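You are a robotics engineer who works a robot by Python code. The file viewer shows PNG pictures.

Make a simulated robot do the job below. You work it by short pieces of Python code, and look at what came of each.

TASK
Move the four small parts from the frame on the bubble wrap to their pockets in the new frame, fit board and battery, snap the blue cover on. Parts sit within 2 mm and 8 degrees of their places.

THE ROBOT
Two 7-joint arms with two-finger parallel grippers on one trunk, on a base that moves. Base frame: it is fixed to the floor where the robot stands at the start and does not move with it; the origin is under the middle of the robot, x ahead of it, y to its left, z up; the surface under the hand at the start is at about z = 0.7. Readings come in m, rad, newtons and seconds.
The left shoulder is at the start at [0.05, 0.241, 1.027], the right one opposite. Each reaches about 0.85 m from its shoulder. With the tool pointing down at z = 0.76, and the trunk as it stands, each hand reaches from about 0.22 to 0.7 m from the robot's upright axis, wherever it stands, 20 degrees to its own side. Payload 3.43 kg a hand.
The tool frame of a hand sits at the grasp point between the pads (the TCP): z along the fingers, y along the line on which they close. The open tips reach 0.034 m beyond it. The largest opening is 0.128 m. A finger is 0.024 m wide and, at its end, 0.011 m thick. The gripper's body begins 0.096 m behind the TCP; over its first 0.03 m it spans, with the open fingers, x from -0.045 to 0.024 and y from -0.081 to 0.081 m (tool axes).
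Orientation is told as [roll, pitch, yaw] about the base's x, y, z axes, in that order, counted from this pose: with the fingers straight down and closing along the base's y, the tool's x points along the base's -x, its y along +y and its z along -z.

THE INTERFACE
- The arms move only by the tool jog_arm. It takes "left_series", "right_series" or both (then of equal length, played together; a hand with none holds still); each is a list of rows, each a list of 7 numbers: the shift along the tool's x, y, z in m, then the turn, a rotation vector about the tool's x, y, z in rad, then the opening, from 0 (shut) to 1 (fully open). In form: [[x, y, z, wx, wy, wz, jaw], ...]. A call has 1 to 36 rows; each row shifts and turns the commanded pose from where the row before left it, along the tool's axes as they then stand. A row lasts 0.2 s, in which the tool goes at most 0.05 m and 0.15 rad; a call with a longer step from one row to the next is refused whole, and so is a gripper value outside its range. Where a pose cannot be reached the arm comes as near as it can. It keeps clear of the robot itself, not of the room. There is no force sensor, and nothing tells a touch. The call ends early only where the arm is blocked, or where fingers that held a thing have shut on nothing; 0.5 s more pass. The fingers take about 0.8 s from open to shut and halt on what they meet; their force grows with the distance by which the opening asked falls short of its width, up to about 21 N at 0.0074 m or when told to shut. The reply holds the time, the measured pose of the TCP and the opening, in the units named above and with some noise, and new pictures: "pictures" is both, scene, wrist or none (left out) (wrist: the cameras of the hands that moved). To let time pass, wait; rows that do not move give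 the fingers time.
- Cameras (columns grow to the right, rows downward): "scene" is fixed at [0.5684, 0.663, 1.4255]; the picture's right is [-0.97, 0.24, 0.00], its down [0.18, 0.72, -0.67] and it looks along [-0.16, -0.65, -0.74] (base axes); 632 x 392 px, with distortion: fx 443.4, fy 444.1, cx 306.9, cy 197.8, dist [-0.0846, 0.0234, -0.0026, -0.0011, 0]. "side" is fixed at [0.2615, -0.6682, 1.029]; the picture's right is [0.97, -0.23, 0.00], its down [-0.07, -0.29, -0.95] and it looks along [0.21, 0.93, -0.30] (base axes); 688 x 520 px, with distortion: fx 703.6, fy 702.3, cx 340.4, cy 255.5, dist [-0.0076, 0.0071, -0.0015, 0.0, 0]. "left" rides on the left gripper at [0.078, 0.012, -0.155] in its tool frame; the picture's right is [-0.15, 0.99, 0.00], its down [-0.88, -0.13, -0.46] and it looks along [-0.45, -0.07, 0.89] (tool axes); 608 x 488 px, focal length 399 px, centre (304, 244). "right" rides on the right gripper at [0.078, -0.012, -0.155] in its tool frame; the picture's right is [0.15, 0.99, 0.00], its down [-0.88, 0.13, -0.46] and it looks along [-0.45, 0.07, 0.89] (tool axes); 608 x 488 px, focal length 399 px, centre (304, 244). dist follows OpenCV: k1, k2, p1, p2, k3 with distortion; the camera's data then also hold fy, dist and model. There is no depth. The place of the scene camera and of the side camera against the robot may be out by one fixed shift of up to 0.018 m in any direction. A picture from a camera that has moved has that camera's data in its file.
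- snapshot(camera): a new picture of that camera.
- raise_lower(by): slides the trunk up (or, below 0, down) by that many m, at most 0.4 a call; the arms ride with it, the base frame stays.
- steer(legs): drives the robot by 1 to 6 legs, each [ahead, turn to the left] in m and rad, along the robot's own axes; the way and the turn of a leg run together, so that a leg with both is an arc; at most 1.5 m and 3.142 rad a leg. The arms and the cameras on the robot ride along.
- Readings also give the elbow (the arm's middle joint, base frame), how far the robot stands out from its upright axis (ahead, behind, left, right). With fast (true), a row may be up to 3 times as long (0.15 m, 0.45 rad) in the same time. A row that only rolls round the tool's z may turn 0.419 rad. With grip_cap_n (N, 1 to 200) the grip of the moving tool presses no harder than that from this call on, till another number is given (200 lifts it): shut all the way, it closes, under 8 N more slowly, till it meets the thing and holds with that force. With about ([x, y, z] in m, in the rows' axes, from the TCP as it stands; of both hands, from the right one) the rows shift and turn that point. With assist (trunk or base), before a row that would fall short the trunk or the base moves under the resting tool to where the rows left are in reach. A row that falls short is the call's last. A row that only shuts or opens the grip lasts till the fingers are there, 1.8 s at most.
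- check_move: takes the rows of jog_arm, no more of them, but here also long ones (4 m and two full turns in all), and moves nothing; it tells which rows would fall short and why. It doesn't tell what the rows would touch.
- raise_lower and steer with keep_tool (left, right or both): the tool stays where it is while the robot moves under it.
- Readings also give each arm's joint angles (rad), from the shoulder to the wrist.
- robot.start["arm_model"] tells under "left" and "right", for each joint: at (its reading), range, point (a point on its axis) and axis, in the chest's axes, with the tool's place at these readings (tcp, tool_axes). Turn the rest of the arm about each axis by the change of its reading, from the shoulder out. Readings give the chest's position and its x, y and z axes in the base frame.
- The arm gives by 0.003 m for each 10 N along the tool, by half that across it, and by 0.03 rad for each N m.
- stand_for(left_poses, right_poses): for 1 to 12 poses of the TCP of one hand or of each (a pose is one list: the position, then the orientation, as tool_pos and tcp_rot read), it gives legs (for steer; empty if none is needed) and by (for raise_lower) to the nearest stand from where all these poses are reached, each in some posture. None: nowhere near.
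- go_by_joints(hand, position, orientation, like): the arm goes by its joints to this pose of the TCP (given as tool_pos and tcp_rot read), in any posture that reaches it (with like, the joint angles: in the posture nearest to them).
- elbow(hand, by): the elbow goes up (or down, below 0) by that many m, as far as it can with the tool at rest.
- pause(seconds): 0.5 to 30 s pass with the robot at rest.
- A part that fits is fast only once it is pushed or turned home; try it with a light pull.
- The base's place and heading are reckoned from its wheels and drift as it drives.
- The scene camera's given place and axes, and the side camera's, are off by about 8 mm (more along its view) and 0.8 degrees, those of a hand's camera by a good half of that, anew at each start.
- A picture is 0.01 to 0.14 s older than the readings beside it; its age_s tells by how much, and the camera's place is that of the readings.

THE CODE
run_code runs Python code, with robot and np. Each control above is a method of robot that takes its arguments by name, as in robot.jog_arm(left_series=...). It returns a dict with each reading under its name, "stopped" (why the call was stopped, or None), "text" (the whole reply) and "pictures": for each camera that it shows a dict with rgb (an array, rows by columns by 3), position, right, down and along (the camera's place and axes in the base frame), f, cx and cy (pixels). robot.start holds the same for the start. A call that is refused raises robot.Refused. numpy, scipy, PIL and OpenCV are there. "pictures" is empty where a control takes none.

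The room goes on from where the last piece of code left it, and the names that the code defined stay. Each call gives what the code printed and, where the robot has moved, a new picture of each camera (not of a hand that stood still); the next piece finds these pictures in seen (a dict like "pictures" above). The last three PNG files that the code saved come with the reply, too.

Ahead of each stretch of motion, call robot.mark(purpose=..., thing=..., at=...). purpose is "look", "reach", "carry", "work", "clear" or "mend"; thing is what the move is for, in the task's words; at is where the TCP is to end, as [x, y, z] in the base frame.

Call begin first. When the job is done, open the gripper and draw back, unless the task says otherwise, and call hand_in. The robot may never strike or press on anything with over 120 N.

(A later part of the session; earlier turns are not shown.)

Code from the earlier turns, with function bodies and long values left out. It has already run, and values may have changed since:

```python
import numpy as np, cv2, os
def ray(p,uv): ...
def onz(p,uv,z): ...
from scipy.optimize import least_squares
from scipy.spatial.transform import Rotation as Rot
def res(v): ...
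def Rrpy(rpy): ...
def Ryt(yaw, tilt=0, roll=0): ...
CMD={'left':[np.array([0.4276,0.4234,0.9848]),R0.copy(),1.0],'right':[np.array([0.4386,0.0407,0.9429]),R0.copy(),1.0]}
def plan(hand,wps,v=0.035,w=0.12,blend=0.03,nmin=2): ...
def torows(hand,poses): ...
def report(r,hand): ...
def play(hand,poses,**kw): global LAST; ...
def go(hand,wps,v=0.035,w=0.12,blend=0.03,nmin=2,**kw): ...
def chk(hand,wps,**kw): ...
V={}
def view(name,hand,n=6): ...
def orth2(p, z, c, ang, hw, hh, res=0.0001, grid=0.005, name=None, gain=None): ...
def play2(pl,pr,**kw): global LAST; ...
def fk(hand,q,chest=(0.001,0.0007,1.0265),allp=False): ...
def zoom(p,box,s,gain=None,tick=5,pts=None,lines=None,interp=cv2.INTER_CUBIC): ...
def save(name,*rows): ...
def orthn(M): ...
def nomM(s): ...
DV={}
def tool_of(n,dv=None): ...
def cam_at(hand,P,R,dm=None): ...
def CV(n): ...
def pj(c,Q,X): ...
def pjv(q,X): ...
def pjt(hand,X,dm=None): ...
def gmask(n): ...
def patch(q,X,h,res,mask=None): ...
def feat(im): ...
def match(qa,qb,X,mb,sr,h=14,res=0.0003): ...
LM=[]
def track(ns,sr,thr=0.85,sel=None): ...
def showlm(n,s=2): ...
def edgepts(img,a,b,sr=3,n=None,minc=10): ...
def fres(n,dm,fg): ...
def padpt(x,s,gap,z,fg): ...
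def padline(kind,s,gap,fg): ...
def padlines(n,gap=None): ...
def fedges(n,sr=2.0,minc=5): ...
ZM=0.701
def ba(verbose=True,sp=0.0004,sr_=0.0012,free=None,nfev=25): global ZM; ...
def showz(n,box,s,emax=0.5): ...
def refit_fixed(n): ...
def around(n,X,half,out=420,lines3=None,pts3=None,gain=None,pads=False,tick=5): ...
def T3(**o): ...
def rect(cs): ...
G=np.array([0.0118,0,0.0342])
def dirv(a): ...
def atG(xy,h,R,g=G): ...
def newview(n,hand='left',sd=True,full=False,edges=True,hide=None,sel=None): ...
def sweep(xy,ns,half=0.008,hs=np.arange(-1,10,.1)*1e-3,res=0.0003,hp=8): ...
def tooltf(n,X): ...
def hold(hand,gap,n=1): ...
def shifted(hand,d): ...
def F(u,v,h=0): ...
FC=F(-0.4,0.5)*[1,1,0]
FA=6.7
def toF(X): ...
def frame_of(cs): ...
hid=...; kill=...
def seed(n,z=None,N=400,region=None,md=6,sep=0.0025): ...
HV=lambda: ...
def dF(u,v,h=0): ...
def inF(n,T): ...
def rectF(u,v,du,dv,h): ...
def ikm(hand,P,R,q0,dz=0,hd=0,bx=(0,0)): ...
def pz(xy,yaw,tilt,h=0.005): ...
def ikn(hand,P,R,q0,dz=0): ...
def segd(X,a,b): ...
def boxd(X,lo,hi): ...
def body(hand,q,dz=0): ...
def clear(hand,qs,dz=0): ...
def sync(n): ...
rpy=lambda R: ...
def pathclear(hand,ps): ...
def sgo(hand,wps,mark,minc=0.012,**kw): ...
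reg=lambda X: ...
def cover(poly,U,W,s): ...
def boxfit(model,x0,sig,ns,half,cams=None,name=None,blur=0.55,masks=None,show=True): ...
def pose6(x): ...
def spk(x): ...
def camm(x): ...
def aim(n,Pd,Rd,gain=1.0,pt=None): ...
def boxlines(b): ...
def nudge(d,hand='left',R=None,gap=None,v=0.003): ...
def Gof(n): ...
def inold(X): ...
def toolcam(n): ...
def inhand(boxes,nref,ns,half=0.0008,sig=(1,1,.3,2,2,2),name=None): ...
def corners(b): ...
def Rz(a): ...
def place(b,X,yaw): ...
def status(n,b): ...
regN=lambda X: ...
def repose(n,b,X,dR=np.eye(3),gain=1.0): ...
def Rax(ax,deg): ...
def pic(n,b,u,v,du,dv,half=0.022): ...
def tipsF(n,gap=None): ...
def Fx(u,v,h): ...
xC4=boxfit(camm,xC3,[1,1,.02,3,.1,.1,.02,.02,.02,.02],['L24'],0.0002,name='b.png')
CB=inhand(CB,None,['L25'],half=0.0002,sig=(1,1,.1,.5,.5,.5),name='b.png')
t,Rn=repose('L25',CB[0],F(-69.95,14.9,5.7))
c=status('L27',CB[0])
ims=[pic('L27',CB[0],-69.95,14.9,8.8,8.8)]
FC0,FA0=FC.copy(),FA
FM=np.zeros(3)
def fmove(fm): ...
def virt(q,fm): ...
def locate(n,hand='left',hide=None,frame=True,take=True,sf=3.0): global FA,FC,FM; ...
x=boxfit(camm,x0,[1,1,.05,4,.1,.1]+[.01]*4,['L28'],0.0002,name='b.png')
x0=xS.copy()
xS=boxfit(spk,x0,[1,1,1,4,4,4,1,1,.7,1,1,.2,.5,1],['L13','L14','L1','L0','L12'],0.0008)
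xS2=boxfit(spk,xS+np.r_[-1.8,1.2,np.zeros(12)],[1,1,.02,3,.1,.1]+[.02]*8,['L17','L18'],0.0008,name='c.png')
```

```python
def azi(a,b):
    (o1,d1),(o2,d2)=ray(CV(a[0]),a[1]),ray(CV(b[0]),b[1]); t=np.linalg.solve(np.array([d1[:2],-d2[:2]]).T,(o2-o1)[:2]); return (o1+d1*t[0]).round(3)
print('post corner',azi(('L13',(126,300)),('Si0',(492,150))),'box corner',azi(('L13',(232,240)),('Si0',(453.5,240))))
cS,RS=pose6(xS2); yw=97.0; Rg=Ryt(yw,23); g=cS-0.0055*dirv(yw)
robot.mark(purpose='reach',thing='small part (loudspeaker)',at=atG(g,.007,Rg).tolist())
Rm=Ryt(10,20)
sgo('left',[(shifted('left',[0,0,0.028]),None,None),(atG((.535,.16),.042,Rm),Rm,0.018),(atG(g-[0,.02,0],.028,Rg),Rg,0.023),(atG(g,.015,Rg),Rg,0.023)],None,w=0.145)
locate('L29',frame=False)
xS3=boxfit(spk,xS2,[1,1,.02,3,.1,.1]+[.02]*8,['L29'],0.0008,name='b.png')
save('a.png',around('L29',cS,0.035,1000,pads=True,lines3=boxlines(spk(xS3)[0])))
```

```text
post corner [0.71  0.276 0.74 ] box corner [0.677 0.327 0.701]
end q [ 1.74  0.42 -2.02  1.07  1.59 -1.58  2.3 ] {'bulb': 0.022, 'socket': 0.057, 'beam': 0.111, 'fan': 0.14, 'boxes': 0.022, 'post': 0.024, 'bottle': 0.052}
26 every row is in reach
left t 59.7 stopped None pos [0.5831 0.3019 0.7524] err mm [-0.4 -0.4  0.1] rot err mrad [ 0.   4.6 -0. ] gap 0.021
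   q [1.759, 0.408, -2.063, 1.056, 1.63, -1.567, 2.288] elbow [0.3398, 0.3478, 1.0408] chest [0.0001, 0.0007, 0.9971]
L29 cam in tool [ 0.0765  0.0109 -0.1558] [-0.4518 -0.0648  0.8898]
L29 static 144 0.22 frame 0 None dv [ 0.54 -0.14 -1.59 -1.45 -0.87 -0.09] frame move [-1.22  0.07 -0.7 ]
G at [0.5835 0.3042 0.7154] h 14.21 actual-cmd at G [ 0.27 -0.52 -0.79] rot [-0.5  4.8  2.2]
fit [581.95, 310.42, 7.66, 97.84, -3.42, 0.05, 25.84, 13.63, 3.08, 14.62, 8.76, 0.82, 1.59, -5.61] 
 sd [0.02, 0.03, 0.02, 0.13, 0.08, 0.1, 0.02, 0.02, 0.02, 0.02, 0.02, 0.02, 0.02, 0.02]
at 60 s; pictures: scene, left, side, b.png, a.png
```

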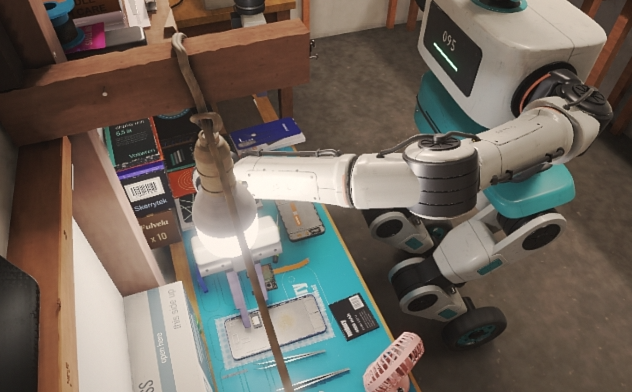

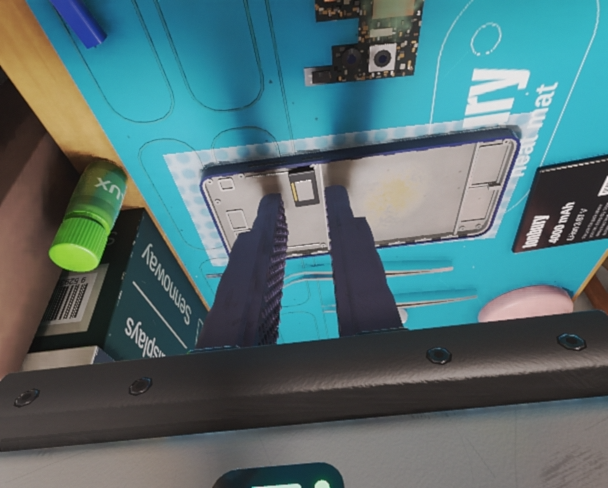

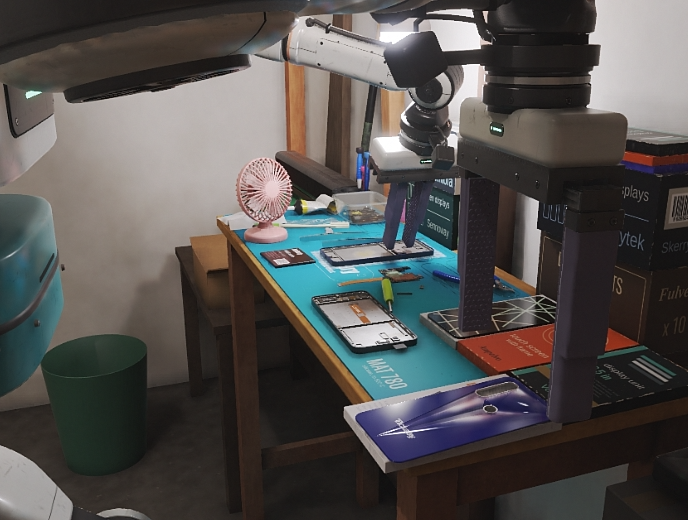

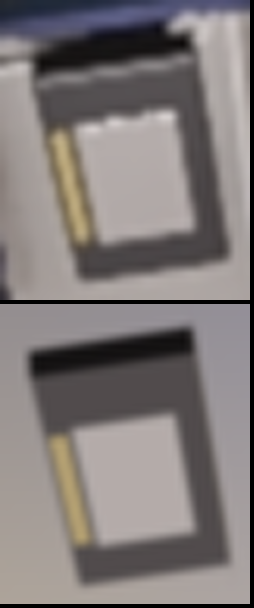

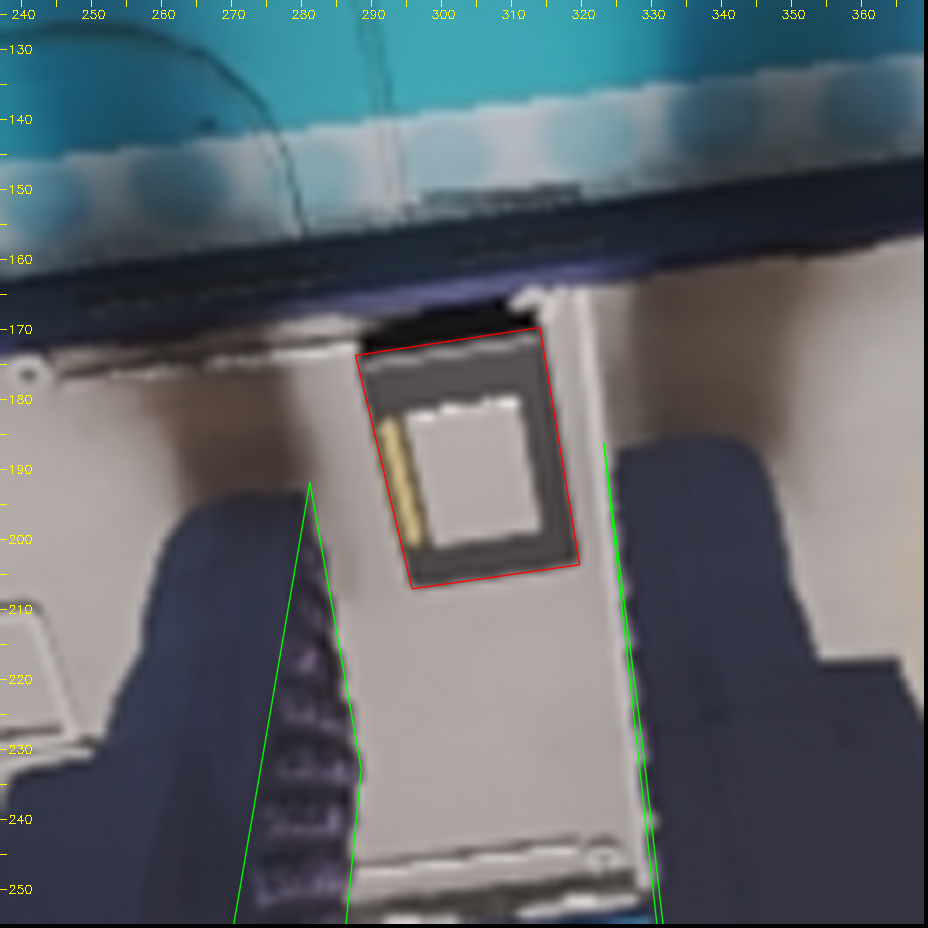

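```python
st=lambda l:l.get('grp','static')=='static'
track(['L29'],6,0.8,st); ba(free=['L29','L13','L14','L17','L18','L22','L23','L24'])
print(tipsF('L29')[:4,2],Gof('L29'))
q=CV('L29'); im=zoom(V['L29'],(0,0,608,330),2,tick=0)
for l in LM:
    if 'L29' in l['obs']:
        u=l['obs']['L29']; e=u-pjv(q,l['X'])[0]; cv2.line(im,tuple((u*2).astype(int)),tuple((u*2+e*40).astype(int)),(255,0,0),1); cv2.circle(im,tuple((u*2).astype(int)),2,(255,255,0),-1)
save('a.png',im)
xS3=boxfit(spk,xS2,[1,1,.02,3,.1,.1]+[.02]*8,['L29'],0.0008)
mk={n:gmask(n) for n in('L22','L23','L24')}
print('plate',sweep((0.5820,0.3104),['L29','L18','L17'],0.009))
print('stain',sweep((0.528,0.322),['L29','L22','L23','L18'],0.008))
save('b.png',[orth2(CV(n),ZM+.0063,(0.578,0.31),5.5,0.025,0.015,0.00008,grid=0.002) for n in('L29','L22')])
```

```text
L29 matched 163; 
median px 0.116 n 6432
   L29 [ 0.61 -0.16 -1.51 -1.7  -0.82  0.15] 163 0.12
   L13 [ 0.4   0.34 -0.57  0.5   0.68 -1.57] 169 0.22
   L14 [ 0.47 -0.33 -0.99  0.88  0.43 -1.13] 116 0.25
   L17 [-0.82 -0.03  0.07  0.02  0.49 -0.93] 53 0.18
   L18 [-0.2  -0.47 -0.32 -0.14 -0.52  0.11] 58 0.21
   L22 [ 0.05 -0.43  0.52 -0.04 -0.62  0.34] 156 0.09
   L23 [ 0.39 -0.56  0.61 -1.21  0.02  0.06] 162 0.11
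   L24 [ 0.49  0.5   0.48 -0.15 -0.05  0.71] 170 0.1
[14.07 14.01 14.17 14.22] [0.5835287  0.30418524 0.7154787 ]
fit [582.01, 310.45, 7.66, 97.85, -3.42, 0.05, 25.84, 13.63, 3.09, 14.62, 8.76, 0.82, 1.59, -5.61] 
 sd [0.02, 0.03, 0.02, 0.13, 0.08, 0.1, 0.02, 0.02, 0.02, 0.02, 0.02, 0.02, 0.02, 0.02]
plate [('L18', np.float64(8.8), np.float64(0.75)), ('L17', np.float64(9.5), np.float64(0.74))]
stain [('L22', np.float64(3.9), np.float64(0.32)), ('L23', np.float64(4.1), np.float64(0.25)), ('L18', np.float64(4.3), np.float64(0.58))]
at 60 s; pictures: a.png, b.png
```

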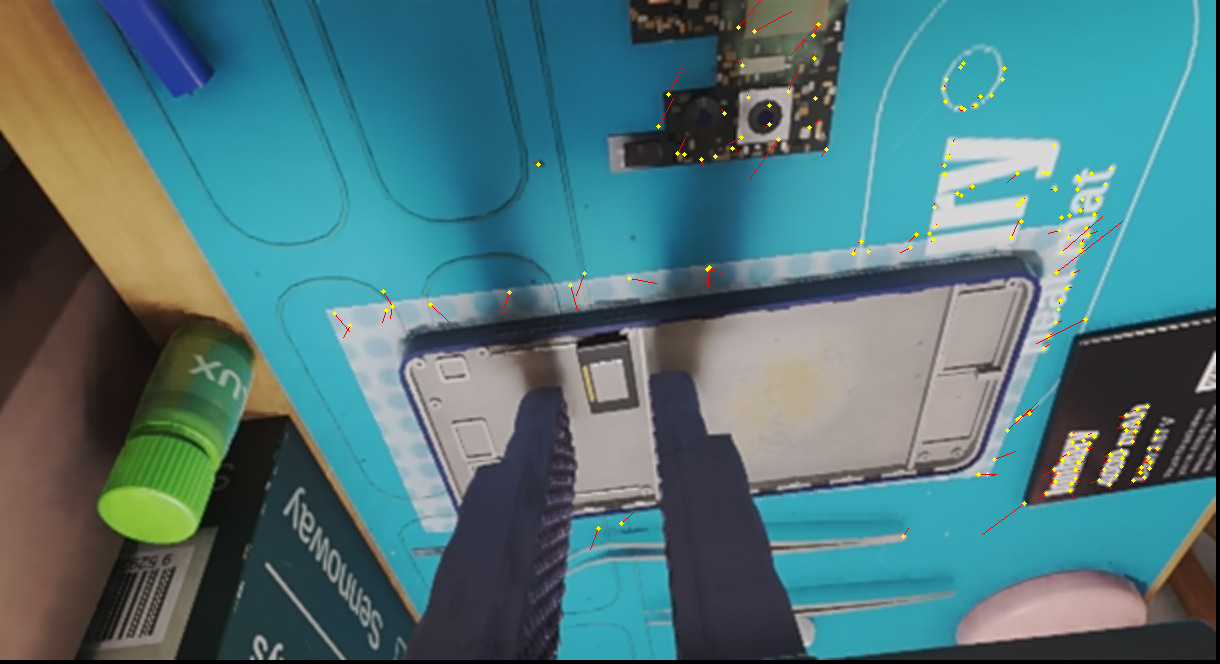

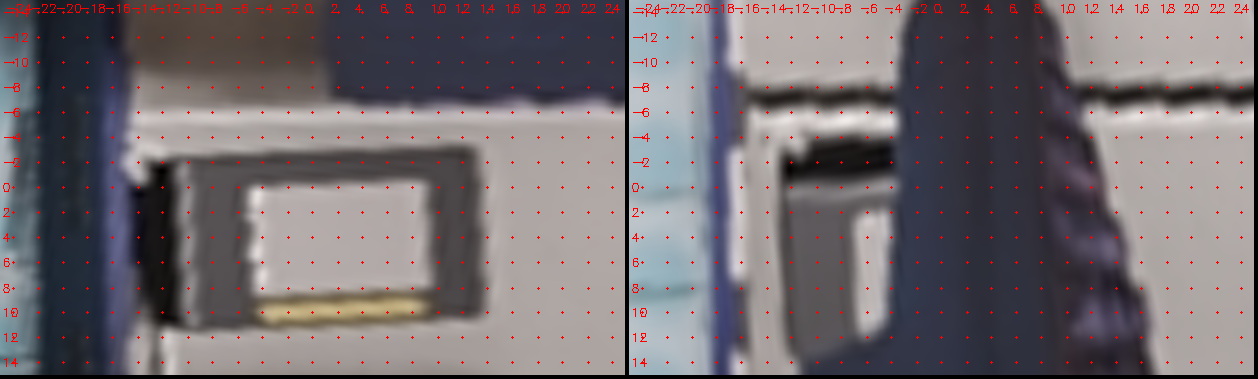

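```python
cS,RS=pose6(xS3); yw=97.7; Rg=Ryt(yw,23); g=cS-0.007*dirv(yw)+[-0.0001,0.0003,0]
t=atG(g,0.0072,Rg)
go('left',[(t+[0,0,0.0035],Rg,None),(t,Rg,None)],v=0.002,blend=0.001)
locate('L30',frame=False); print(tipsF('L30')[:4,2]); print(tooltf('L30',cS)*1e3)
save('a.png',around('L30',cS,0.025,800,pads=True,lines3=boxlines(spk(xS3)[0])))
```

```text
left t 61.1 stopped None pos [0.5841 0.3005 0.7453] err mm [ 0.9 -0.8  0.8] rot err mrad [ 1.2  2.9 -3. ] gap 0.021
   q [1.744, 0.403, -2.063, 1.047, 1.625, -1.56, 2.3] elbow [0.341, 0.3462, 1.0373] chest [0.0, 0.0007, 0.9971]
L30 cam in tool [ 0.0766  0.0109 -0.1539] [-0.4517 -0.067   0.8896]
L30 static 142 0.12 frame 0 None dv [-0.61 -0.87  0.43 -2.18  0.31  0.29] frame move [-1.22  0.07 -0.7 ]
G at [0.5836 0.3027 0.7086] h 7.41 actual-cmd at G [ 0.76 -1.08  0.21] rot [ 0.2  3.  -2.1]
[7.2  7.17 7.27 7.3 ]
[ 4.47037053  0.56365912 37.04496446]
at 61 s; pictures: scene, left, side, a.png
```

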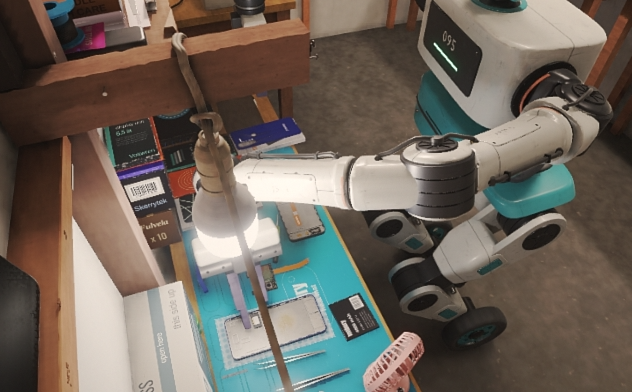

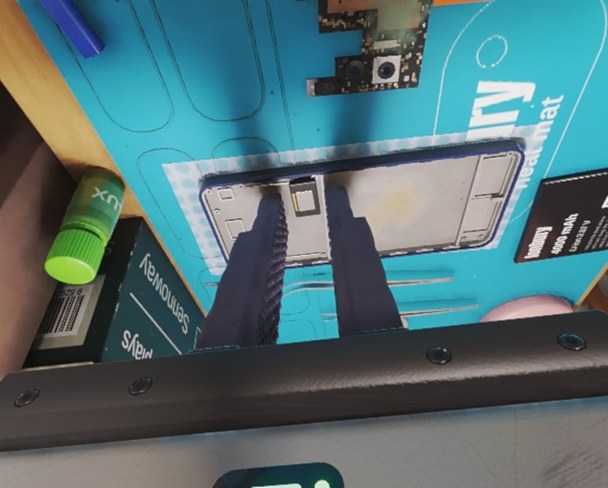

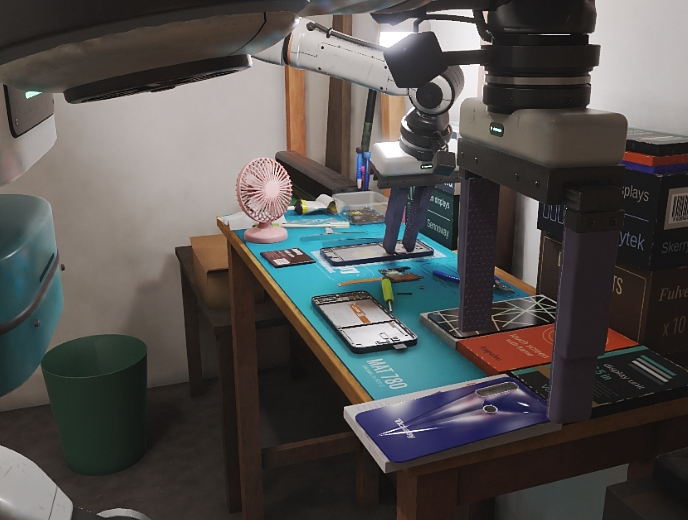

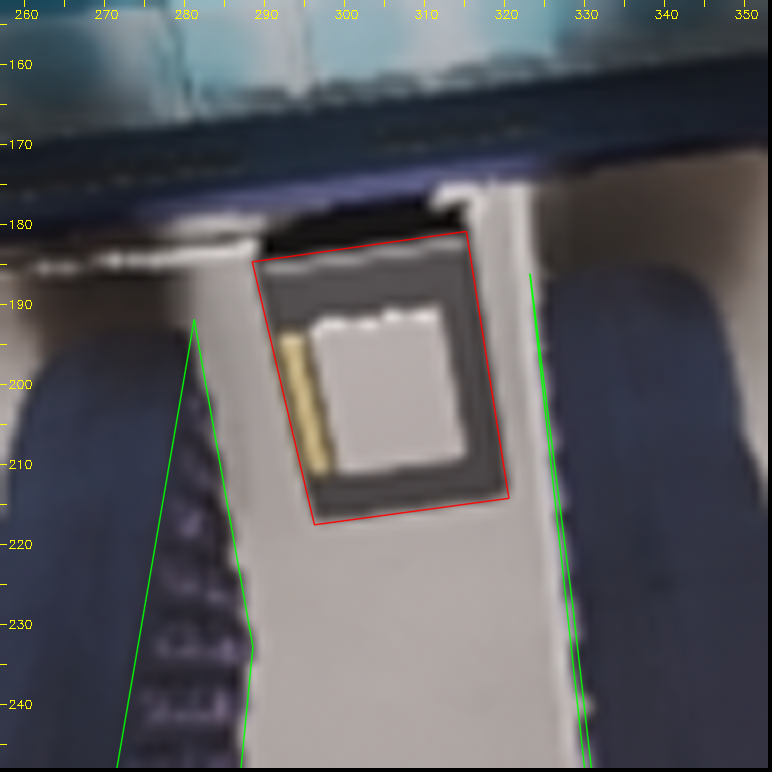

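```python
r=play('left',hold('left',0.0),grip_cap_n=3)
locate('L31',frame=False)
xS4=boxfit(spk,xS3,[1,1,.02,3,.1,.1]+[.02]*8,['L31'],0.0003)
ims=[zoom(V['L31'],(265,160,345,235),8,lines=[pjv(CV('L31'),boxlines(spk(xS4)[0])[0])])]
if 0.012<r['left_finger_gap']<0.0148:
    robot.mark(purpose='carry',thing='small part (loudspeaker) to its pocket in the new frame',at=atG(F(69.8,4),0.008,Ryt(FA,20)).tolist())
    go('left',[(shifted('left',np.array([0,0,0.009])-0.002*dirv(yw)),None,None)],v=0.005)
    P,R=tool_of('L31'); SB=[((c-P)@R,R.T@Q,h) for c,Q,h in spk(xS4)]
    locate('L32',frame=False,hide=hid(corners(SB[0]))); ims.append(zoom(V['L32'],(265,160,345,235),8,lines=[pjt('left',corners(SB[0])[[0,1,2,3,0]])]))
save('a.png',ims)
```

```text
left t 62.1 stopped None pos [0.5839 0.3002 0.7452] err mm [ 0.7 -1.1  0.7] rot err mrad [ 1.2  2.9 -5. ] gap 0.0138
   q [1.744, 0.401, -2.063, 1.047, 1.625, -1.562, 2.299] elbow [0.338, 0.347, 1.0376] chest [-0.0001, 0.0006, 0.9971]
L31 cam in tool [ 0.0769  0.0106 -0.1539] [-0.4529 -0.0646  0.8892]
L31 static 147 0.12 frame 0 None dv [-0.55 -0.79  0.37 -1.88  0.26  0.42] frame move [-1.22  0.07 -0.7 ]
G at [0.5834 0.3025 0.7085] h 7.3 actual-cmd at G [ 0.51 -1.34  0.1 ] rot [ 1.5  4.5 -2.2]
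fit [582.09, 311.7, 7.66, 97.28, -3.4, 0.05, 25.84, 13.63, 3.08, 14.63, 8.74, 0.81, 1.59, -5.63] 
 sd [0.02, 0.04, 0.02, 0.22, 0.09, 0.1, 0.02, 0.02, 0.02, 0.02, 0.02, 0.02, 0.02, 0.02]
left t 63.3 stopped None pos [0.5831 0.2987 0.7547] err mm [-0.4 -0.7  1.2] rot err mrad [ 1.2  2.9 -5. ] gap 0.0138
   q [1.756, 0.401, -2.054, 1.049, 1.628, -1.578, 2.299] elbow [0.3382, 0.3462, 1.0403] chest [0.0001, 0.0007, 0.9971]
L32 cam in tool [ 0.0786  0.0106 -0.1538] [-0.45   -0.0657  0.8906]
L32 static 152 0.12 frame 0 None dv [ 0.05  1.03  0.47 -0.43  1.22  0.79] frame move [-1.22  0.07 -0.7 ]
G at [0.5836 0.3009 0.7169] h 15.67 actual-cmd at G [ 0.49 -0.94 -0.53] rot [-0.1  3.7 -2. ]
at 63 s; pictures: scene, left, side, a.png
```

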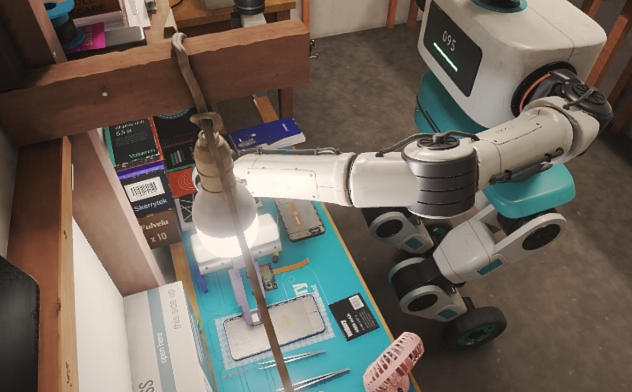

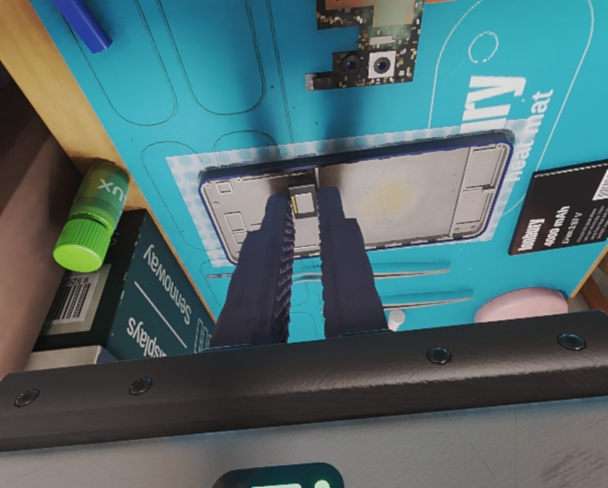

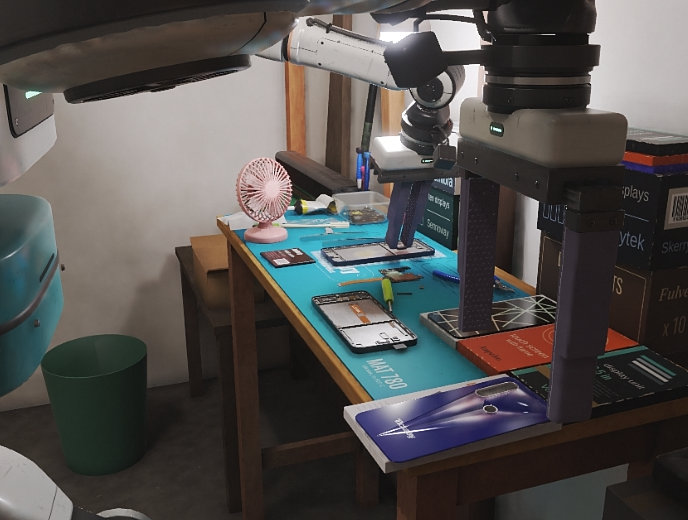

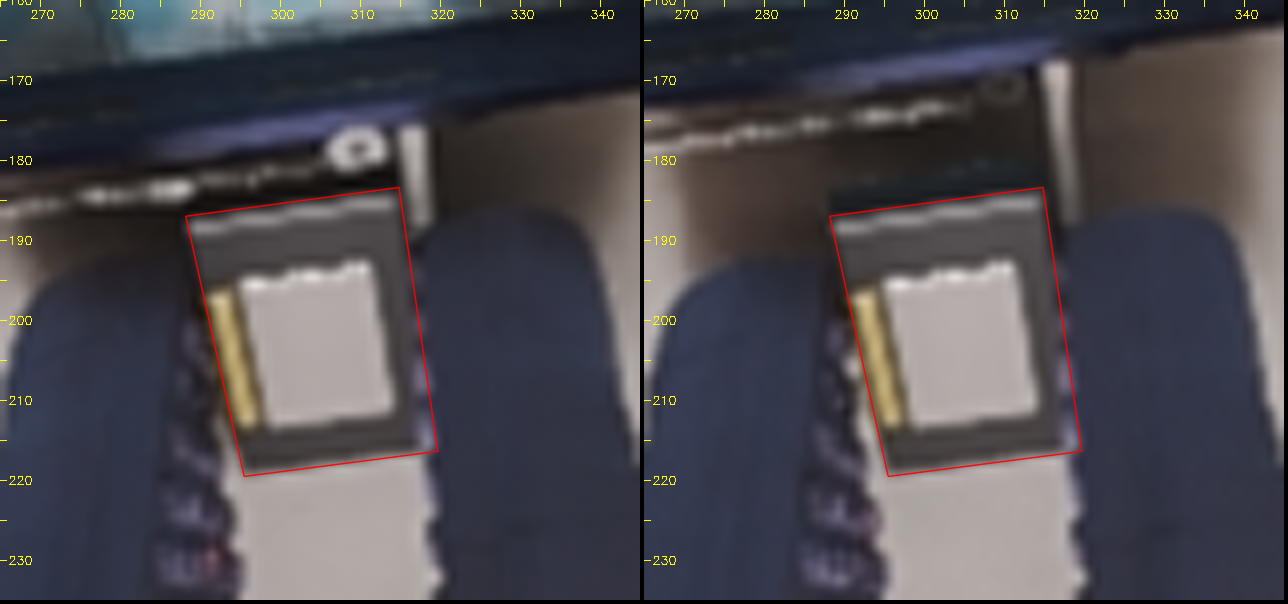

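```python
t,Rd=place(SB[0],F(69.8,12.05,14),FA); print(np.degrees(rpy(Rd)))
sgo('left',[(shifted('left',[-0.012,-0.04,0.018]),None,None),(t+[0,0,0.018],Rd,None),(t,Rd,None)],None,w=0.13)
locate('L33',hide=hid(corners(SB[0]))); view('Si33','side',8); view('Sc33','scene',8)
status('L33',SB[0]); print(tipsF('L33')[:4])
def wire(n,b):
    P,R=tool_of(n); c=P+corners(b)@R.T; return [c[[0,1,2,3,0]],(c[[4,5,6,7,4]],(0,255,0))]
cw=wire('L33',SB[0])[0][:4].mean(0)
save('a.png',[around(n,cw,0.025,450,lines3=wire('L33',SB[0])) for n in('L33','Si33','Sc33')],[around(n,cw,0.025,450) for n in('L33','Si33','Sc33')])
save('b.png',orth2(CV('L33'),ZM+.004,F(0,0),FA,0.09,0.045,0.000125))
```

```text
[  0.19498676 -26.51664111   6.21746192]
end q [ 1.93  0.6  -2.08  2.18  1.16 -1.22  1.78] {'bulb': 0.031, 'socket': 0.063, 'beam': 0.108, 'fan': 0.166, 'boxes': 0.034, 'post': 0.026, 'bottle': 0.055}
17 every row is in reach
left t 67.1 stopped None pos [0.4511 0.1427 0.7531] err mm [0.5 0.5 1.4] rot err mrad [1.9 4.  0.6] gap 0.0138
   q [1.927, 0.609, -2.075, 2.178, 1.162, -1.223, 1.77] elbow [0.3016, 0.4047, 1.081] chest [0.0002, 0.0007, 0.9975]
L33 cam in tool [ 0.0789  0.0105 -0.154 ] [-0.4512 -0.0667  0.8899]
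L33 static 255 0.17 frame 26 0.27 dv [ 0.04  1.17  0.43 -1.79  1.58 -0.53] frame move [-1.37  0.08 -0.77]
G at [0.4542 0.1433 0.7156] h 14.43 actual-cmd at G [-1.1   0.41 -0.21] rot [-0.8  5.   1.4]
centre [70.32 11.07 13.74] yaw err 0.15 bottom h [12.27 12.14 12.14 12.27]
[[63.31  1.72 14.23]
 [52.31  1.81 14.2 ]
 [77.11  1.61 14.27]
 [88.11  1.53 14.3 ]]
at 67 s; pictures: scene, left, side, a.png, b.png
```

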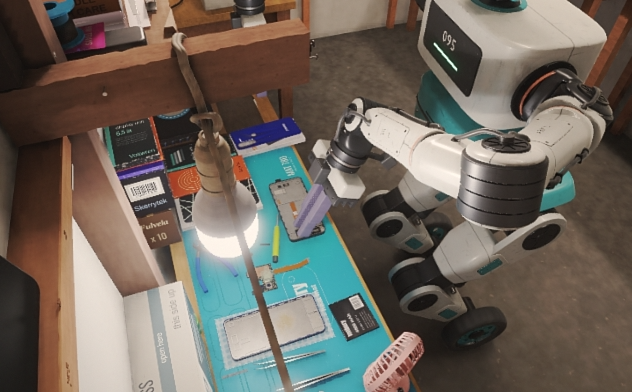

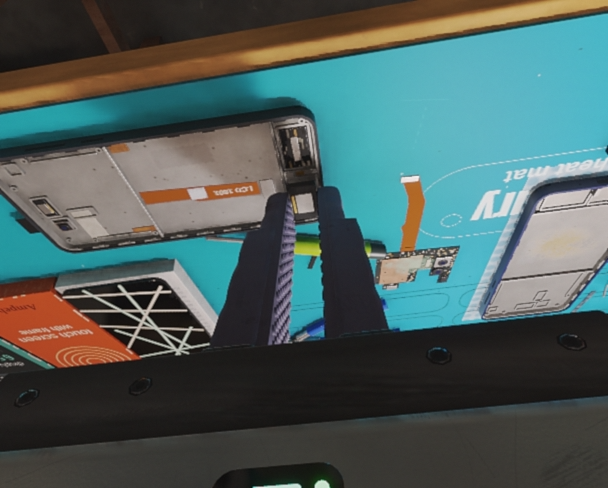

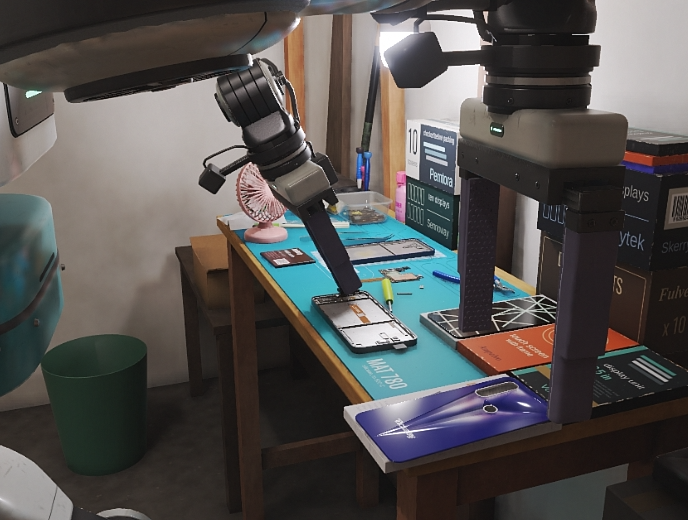

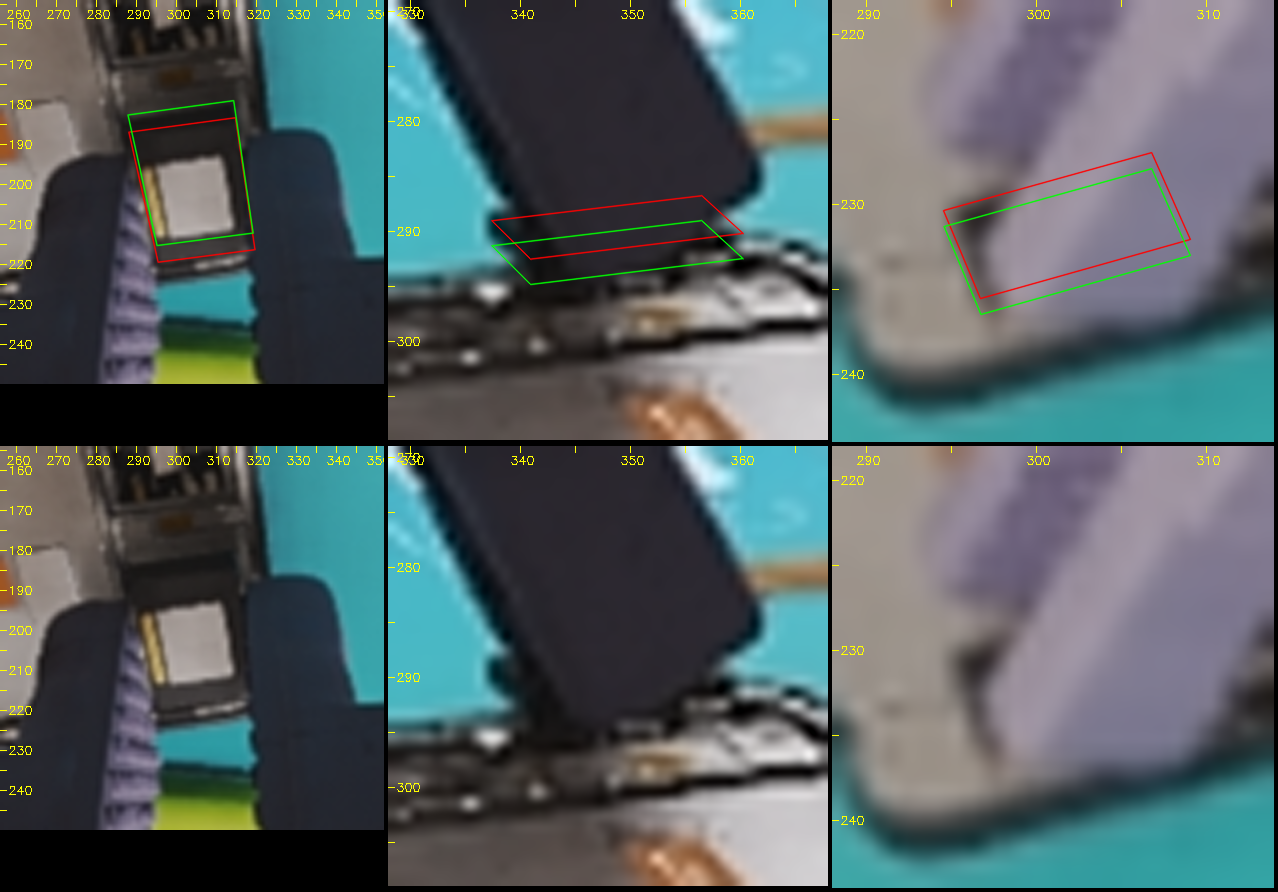

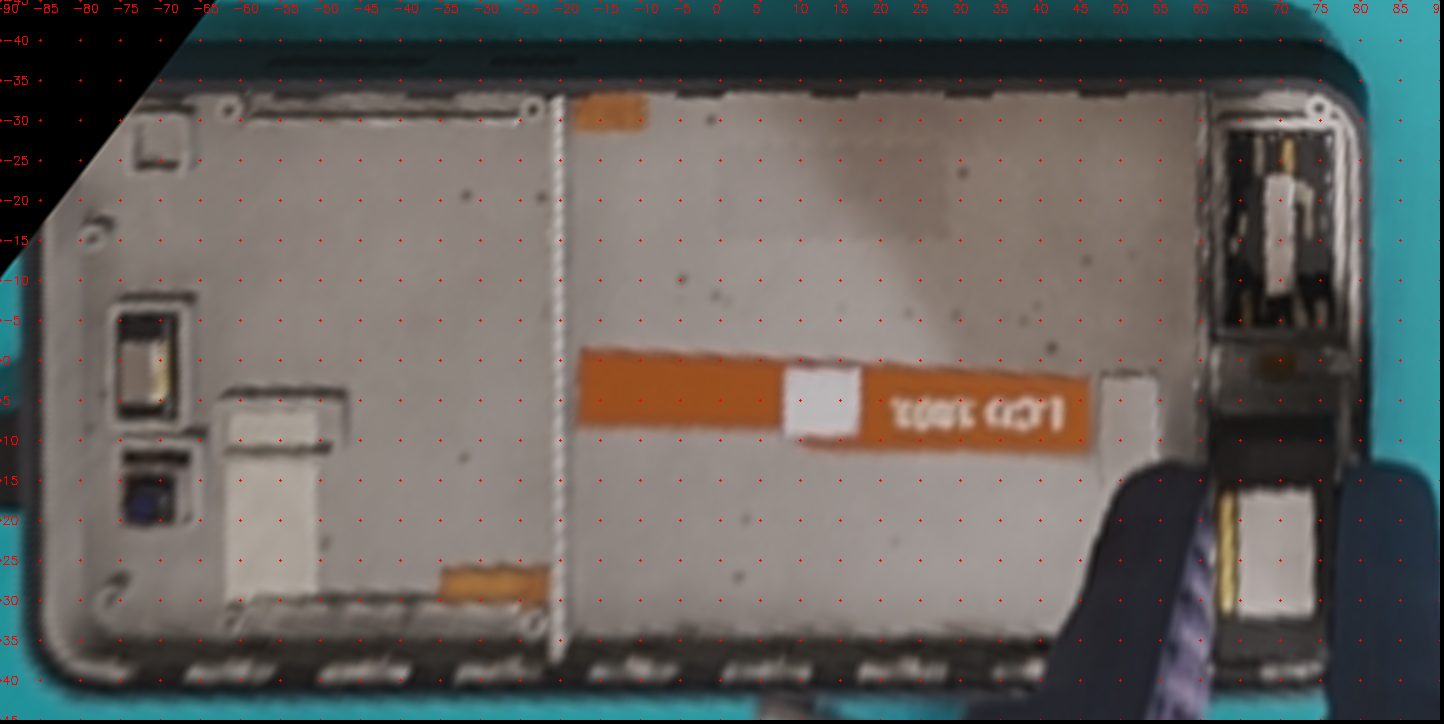

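```python
t=shifted('left',dF(-0.45,0.55,-5.9))
go('left',[(t+[0,0,0.003],None,None),(t,None,None)],v=0.002,blend=0.001)
locate('L34',hide=hid(corners(SB[0])),sf=.5); c=status('L34',SB[0]); print(tipsF('L34')[:4]); view('Si34','side',8)
cw=wire('L34',SB[0])[0][:4].mean(0)
def pic(n,b,u,v,du,dv,half=0.022,gain=None):
    P,R=tool_of(n); hh=inF(n,corners(b))[:4,2].mean()
    return around(n,P+R@b[0],half,680,lines3=[rectF(u,v,du,dv,hh),(P+corners(b)[[0,1,2,3,0]]@R.T,(0,255,0)),(rectF(u,v,du,dv,4.0),(255,255,0))],gain=gain)
save('a.png',[pic('L34',SB[0],69.8,12.05,15,27,0.028,(0,170)),around('Si34',cw,0.025,680,lines3=wire('L34',SB[0]))])
```

```text
left t 68.1 stopped None pos [0.4514 0.1418 0.748 ] err mm [ 0.2 -0.   2.2] rot err mrad [1.  3.9 0.2] gap 0.0138
   q [1.922, 0.595, -2.093, 2.171, 1.15, -1.208, 1.784] elbow [0.301, 0.4028, 1.0809] chest [0.0004, -0.0002, 0.9969]
L34 cam in tool [ 0.0777  0.0119 -0.1539] [-0.4482 -0.0692  0.8912]
L34 static 234 0.17 frame 22 0.23 dv [-0.45  0.05  0.31  1.06  0.46  0.68] frame move [-1.28  0.09 -0.89]
G at [0.4545 0.1423 0.7103] h 9.16 actual-cmd at G [-1.36 -0.17  0.42] rot [-1.3  7.   0.6]
centre [69.34 11.05  8.45] yaw err 0.22 bottom h [7.01 6.83 6.82 7.  ]
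[[62.31  1.71  8.96]
 [51.31  1.81  8.93]
 [76.11  1.58  8.99]
 [87.11  1.48  9.02]]
at 68 s; pictures: scene, left, side, a.png
```

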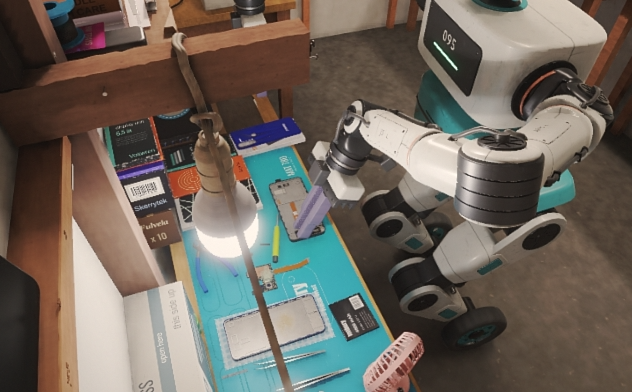

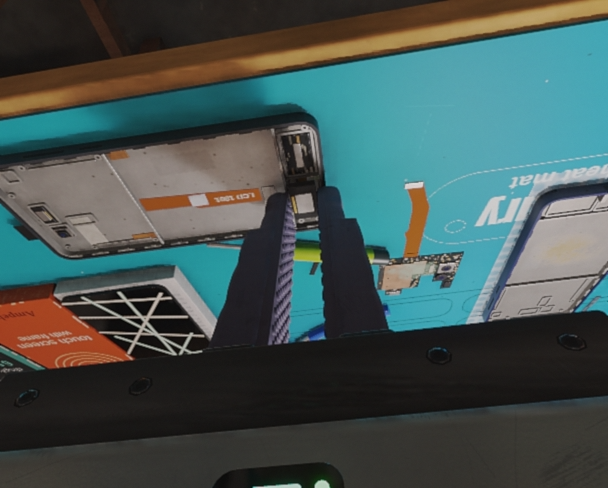

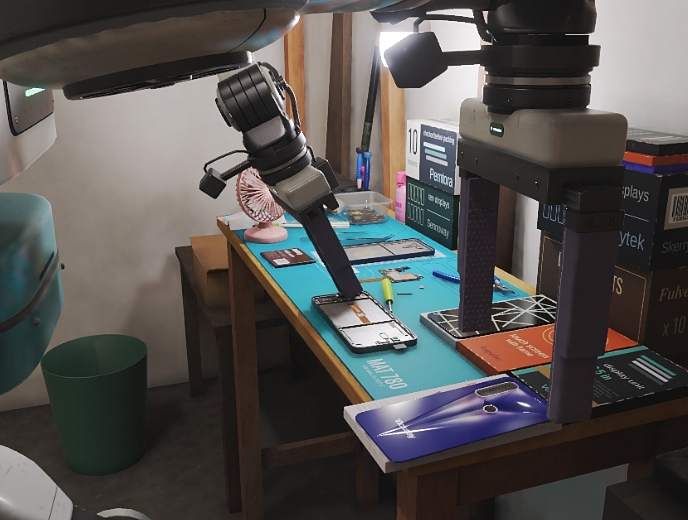

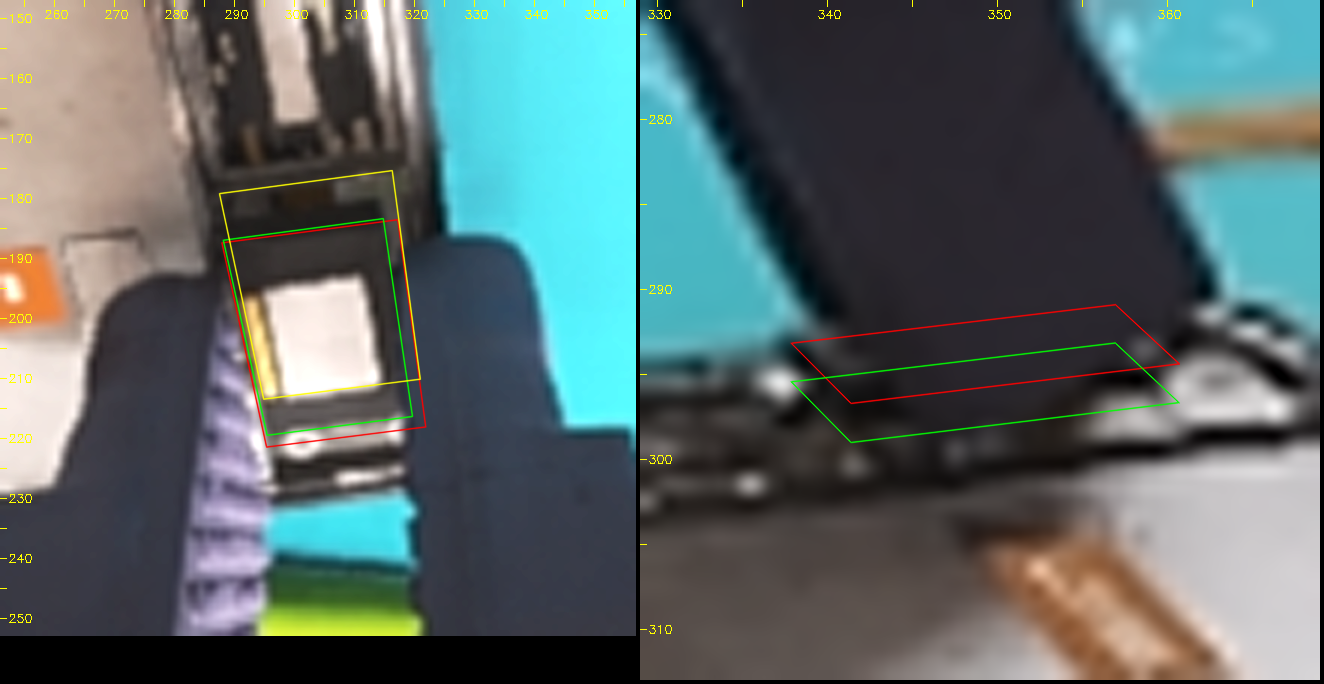

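```python
nudge(dF(0.5,1.1,-0.3))
locate('L35',hide=hid(corners(SB[0])),sf=.05); c=status('L35',SB[0]); print(tipsF('L35')[:4])
ims=[pic('L35',SB[0],69.8,12.05,15,27,0.028,(0,170))]
if abs(c[:2]-[69.82,12.1]).max()<0.3:
    robot.mark(purpose='clear',thing='small part (loudspeaker)',at=CMD['left'][0].tolist())
    play('left',hold('left',0.021))
    locate('L36',hide=hid(corners(SB[0]),12),sf=.5); ims.append(around('L36',F(70,10,5),0.028,680,gain=(0,170),lines3=[rectF(69.8,12.05,13.6,25.8,6.1)]))
save('a.png',ims)
```

```text
left t 68.8 stopped None pos [0.4526 0.1413 0.746 ] err mm [ 0.3 -1.1  0.5] rot err mrad [1.  3.9 0.2] gap 0.0138
   q [1.92, 0.597, -2.093, 2.168, 1.15, -1.206, 1.78] elbow [0.301, 0.4028, 1.0809] chest [0.0002, -0.0003, 0.9969]
L35 cam in tool [ 0.0782  0.0119 -0.1541] [-0.4502 -0.0667  0.8904]
L35 static 236 0.18 frame 22 0.3 dv [-0.5   0.24  1.49 -0.72  1.24 -1.54] frame move [-1.3   0.08 -0.89]
G at [0.4554 0.1424 0.7098] h 8.63 actual-cmd at G [-1.51 -0.7   0.2 ] rot [-0.6  5.7 -0.1]
centre [69.33 11.97  7.94] yaw err 0.19 bottom h [6.48 6.33 6.33 6.48]
[[62.31  2.63  8.43]
 [51.31  2.72  8.4 ]
 [76.11  2.51  8.47]
 [87.11  2.42  8.51]]
at 69 s; pictures: scene, side, a.png
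```

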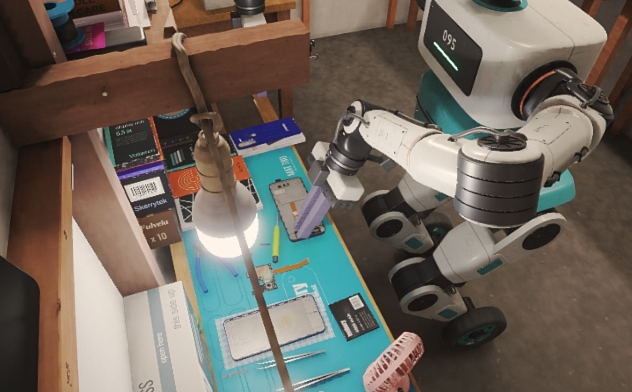

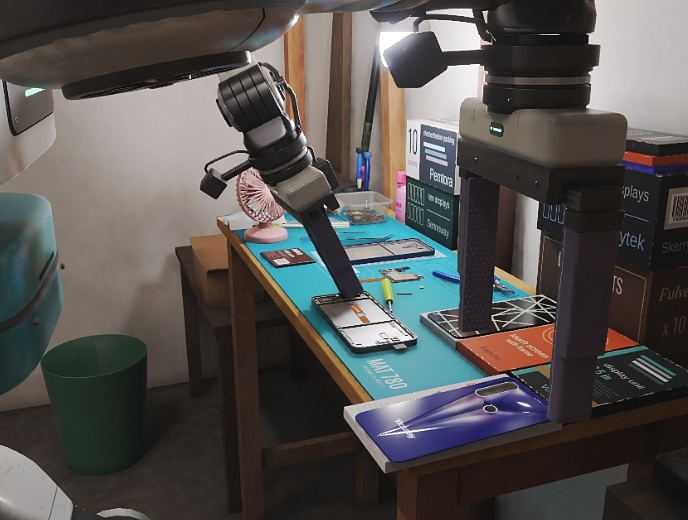

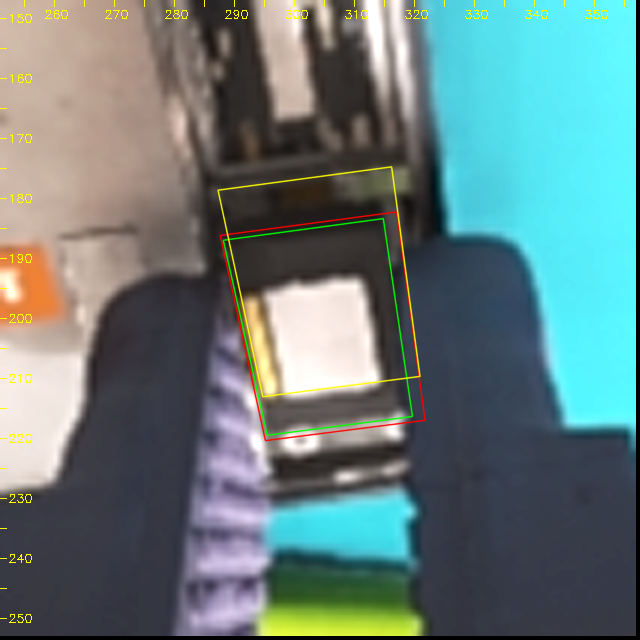

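```python
nudge(dF(0.5,0.1,0))
locate('L35b',hide=hid(corners(SB[0])),sf=.05); c=status('L35b',SB[0]); print(tipsF('L35b')[:4])
ims=[pic('L35b',SB[0],69.8,12.05,15,27,0.028,(0,170))]
if abs(c[:2]-[69.82,12.1]).max()<0.33:
    robot.mark(purpose='clear',thing='small part (loudspeaker)',at=CMD['left'][0].tolist())
    play('left',hold('left',0.021))
    locate('L36',hide=hid(corners(SB[0]),12),sf=.5); ims.append(around('L36',F(70,10,5),0.028,680,gain=(0,170),lines3=[rectF(69.8,12.05,13.6,25.8,6.1)]))
save('a.png',ims)
```

```text
left t 69.5 stopped None pos [0.4528 0.1414 0.746 ] err mm [ 0.5 -1.5  0.5] rot err mrad [1.  3.9 0.2] gap 0.0137
   q [1.92, 0.597, -2.093, 2.168, 1.15, -1.206, 1.78] elbow [0.301, 0.4028, 1.0809] chest [0.0002, -0.0003, 0.9969]
L35b cam in tool [ 0.0783  0.0119 -0.1542] [-0.4502 -0.0664  0.8904]
L35b static 238 0.16 frame 24 0.34 dv [-0.43  0.18  1.46 -0.73  1.36 -1.3 ] frame move [-1.3   0.08 -0.89]
G at [0.4556 0.1425 0.7098] h 8.6 actual-cmd at G [-1.39 -1.12  0.16] rot [-0.8  5.8  0.6]
centre [69.4  12.16  7.91] yaw err 0.22 bottom h [6.45 6.29 6.29 6.44]
[[62.42  2.82  8.4 ]
 [51.43  2.92  8.37]
 [76.12  2.69  8.44]
 [87.12  2.59  8.47]]
at 70 s; pictures: scene, side, a.png
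```

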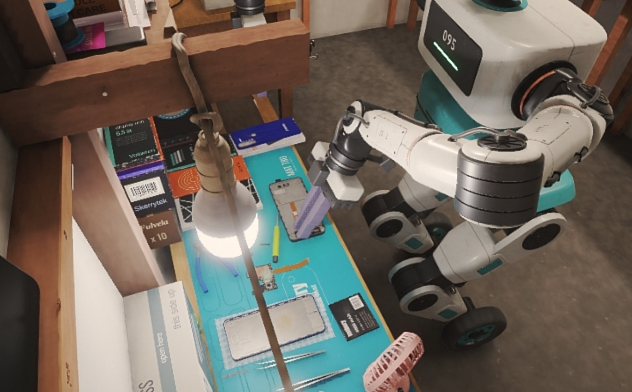

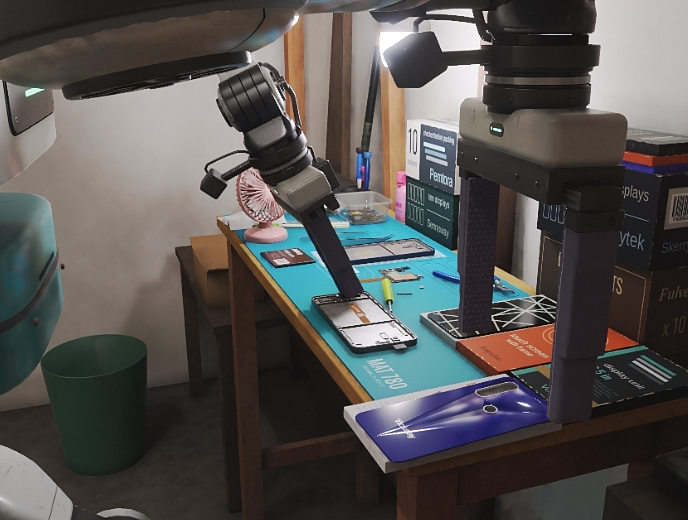

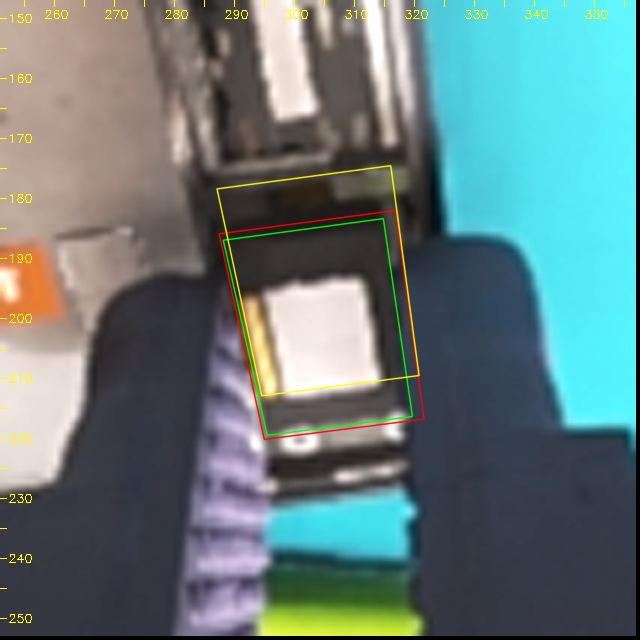

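```python
nudge(dF(0.55,-0.05,0))
locate('L35c',hide=hid(corners(SB[0])),sf=.05); c=status('L35c',SB[0]); print(tipsF('L35c')[:4])
ims=[pic('L35c',SB[0],69.8,12.05,15,27,0.028,(0,170))]
if abs(c[:2]-[69.88,12.1]).max()<0.38:
    robot.mark(purpose='clear',thing='small part (loudspeaker)',at=CMD['left'][0].tolist())
    play('left',hold('left',0.021))
    locate('L36',hide=hid(corners(SB[0]),12),sf=.5); ims.append(around('L36',F(70,10,5),0.028,680,gain=(0,170),lines3=[rectF(69.8,12.05,13.6,25.8,6.1)])); view('Si36','side',8)
save('a.png',ims)
```

```text
left t 70.2 stopped None pos [0.4524 0.1424 0.7459] err mm [ 0.2 -1.1  0.4] rot err mrad [1.  3.9 0.2] gap 0.0137
   q [1.922, 0.6, -2.094, 2.168, 1.148, -1.206, 1.778] elbow [0.3049, 0.401, 1.0809] chest [0.0004, -0.0002, 0.9968]
L35c cam in tool [ 0.0775  0.0128 -0.1553] [-0.4485 -0.0663  0.8913]
L35c static 241 0.16 frame 20 0.29 dv [ 0.24 -0.58  0.65 -0.06 -0.07 -1.23] frame move [-1.28  0.09 -0.88]
G at [0.4557 0.1436 0.7099] h 8.72 actual-cmd at G [-1.14 -0.53  0.28] rot [-0.8  6.4  1.1]
centre [70.51 12.4   8.02] yaw err 0.25 bottom h [6.57 6.4  6.4  6.57]
[[63.53  3.06  8.52]
 [52.53  3.17  8.49]
 [77.23  2.93  8.56]
 [88.23  2.83  8.59]]
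at 70 s; pictures: scene, side, a.png
```

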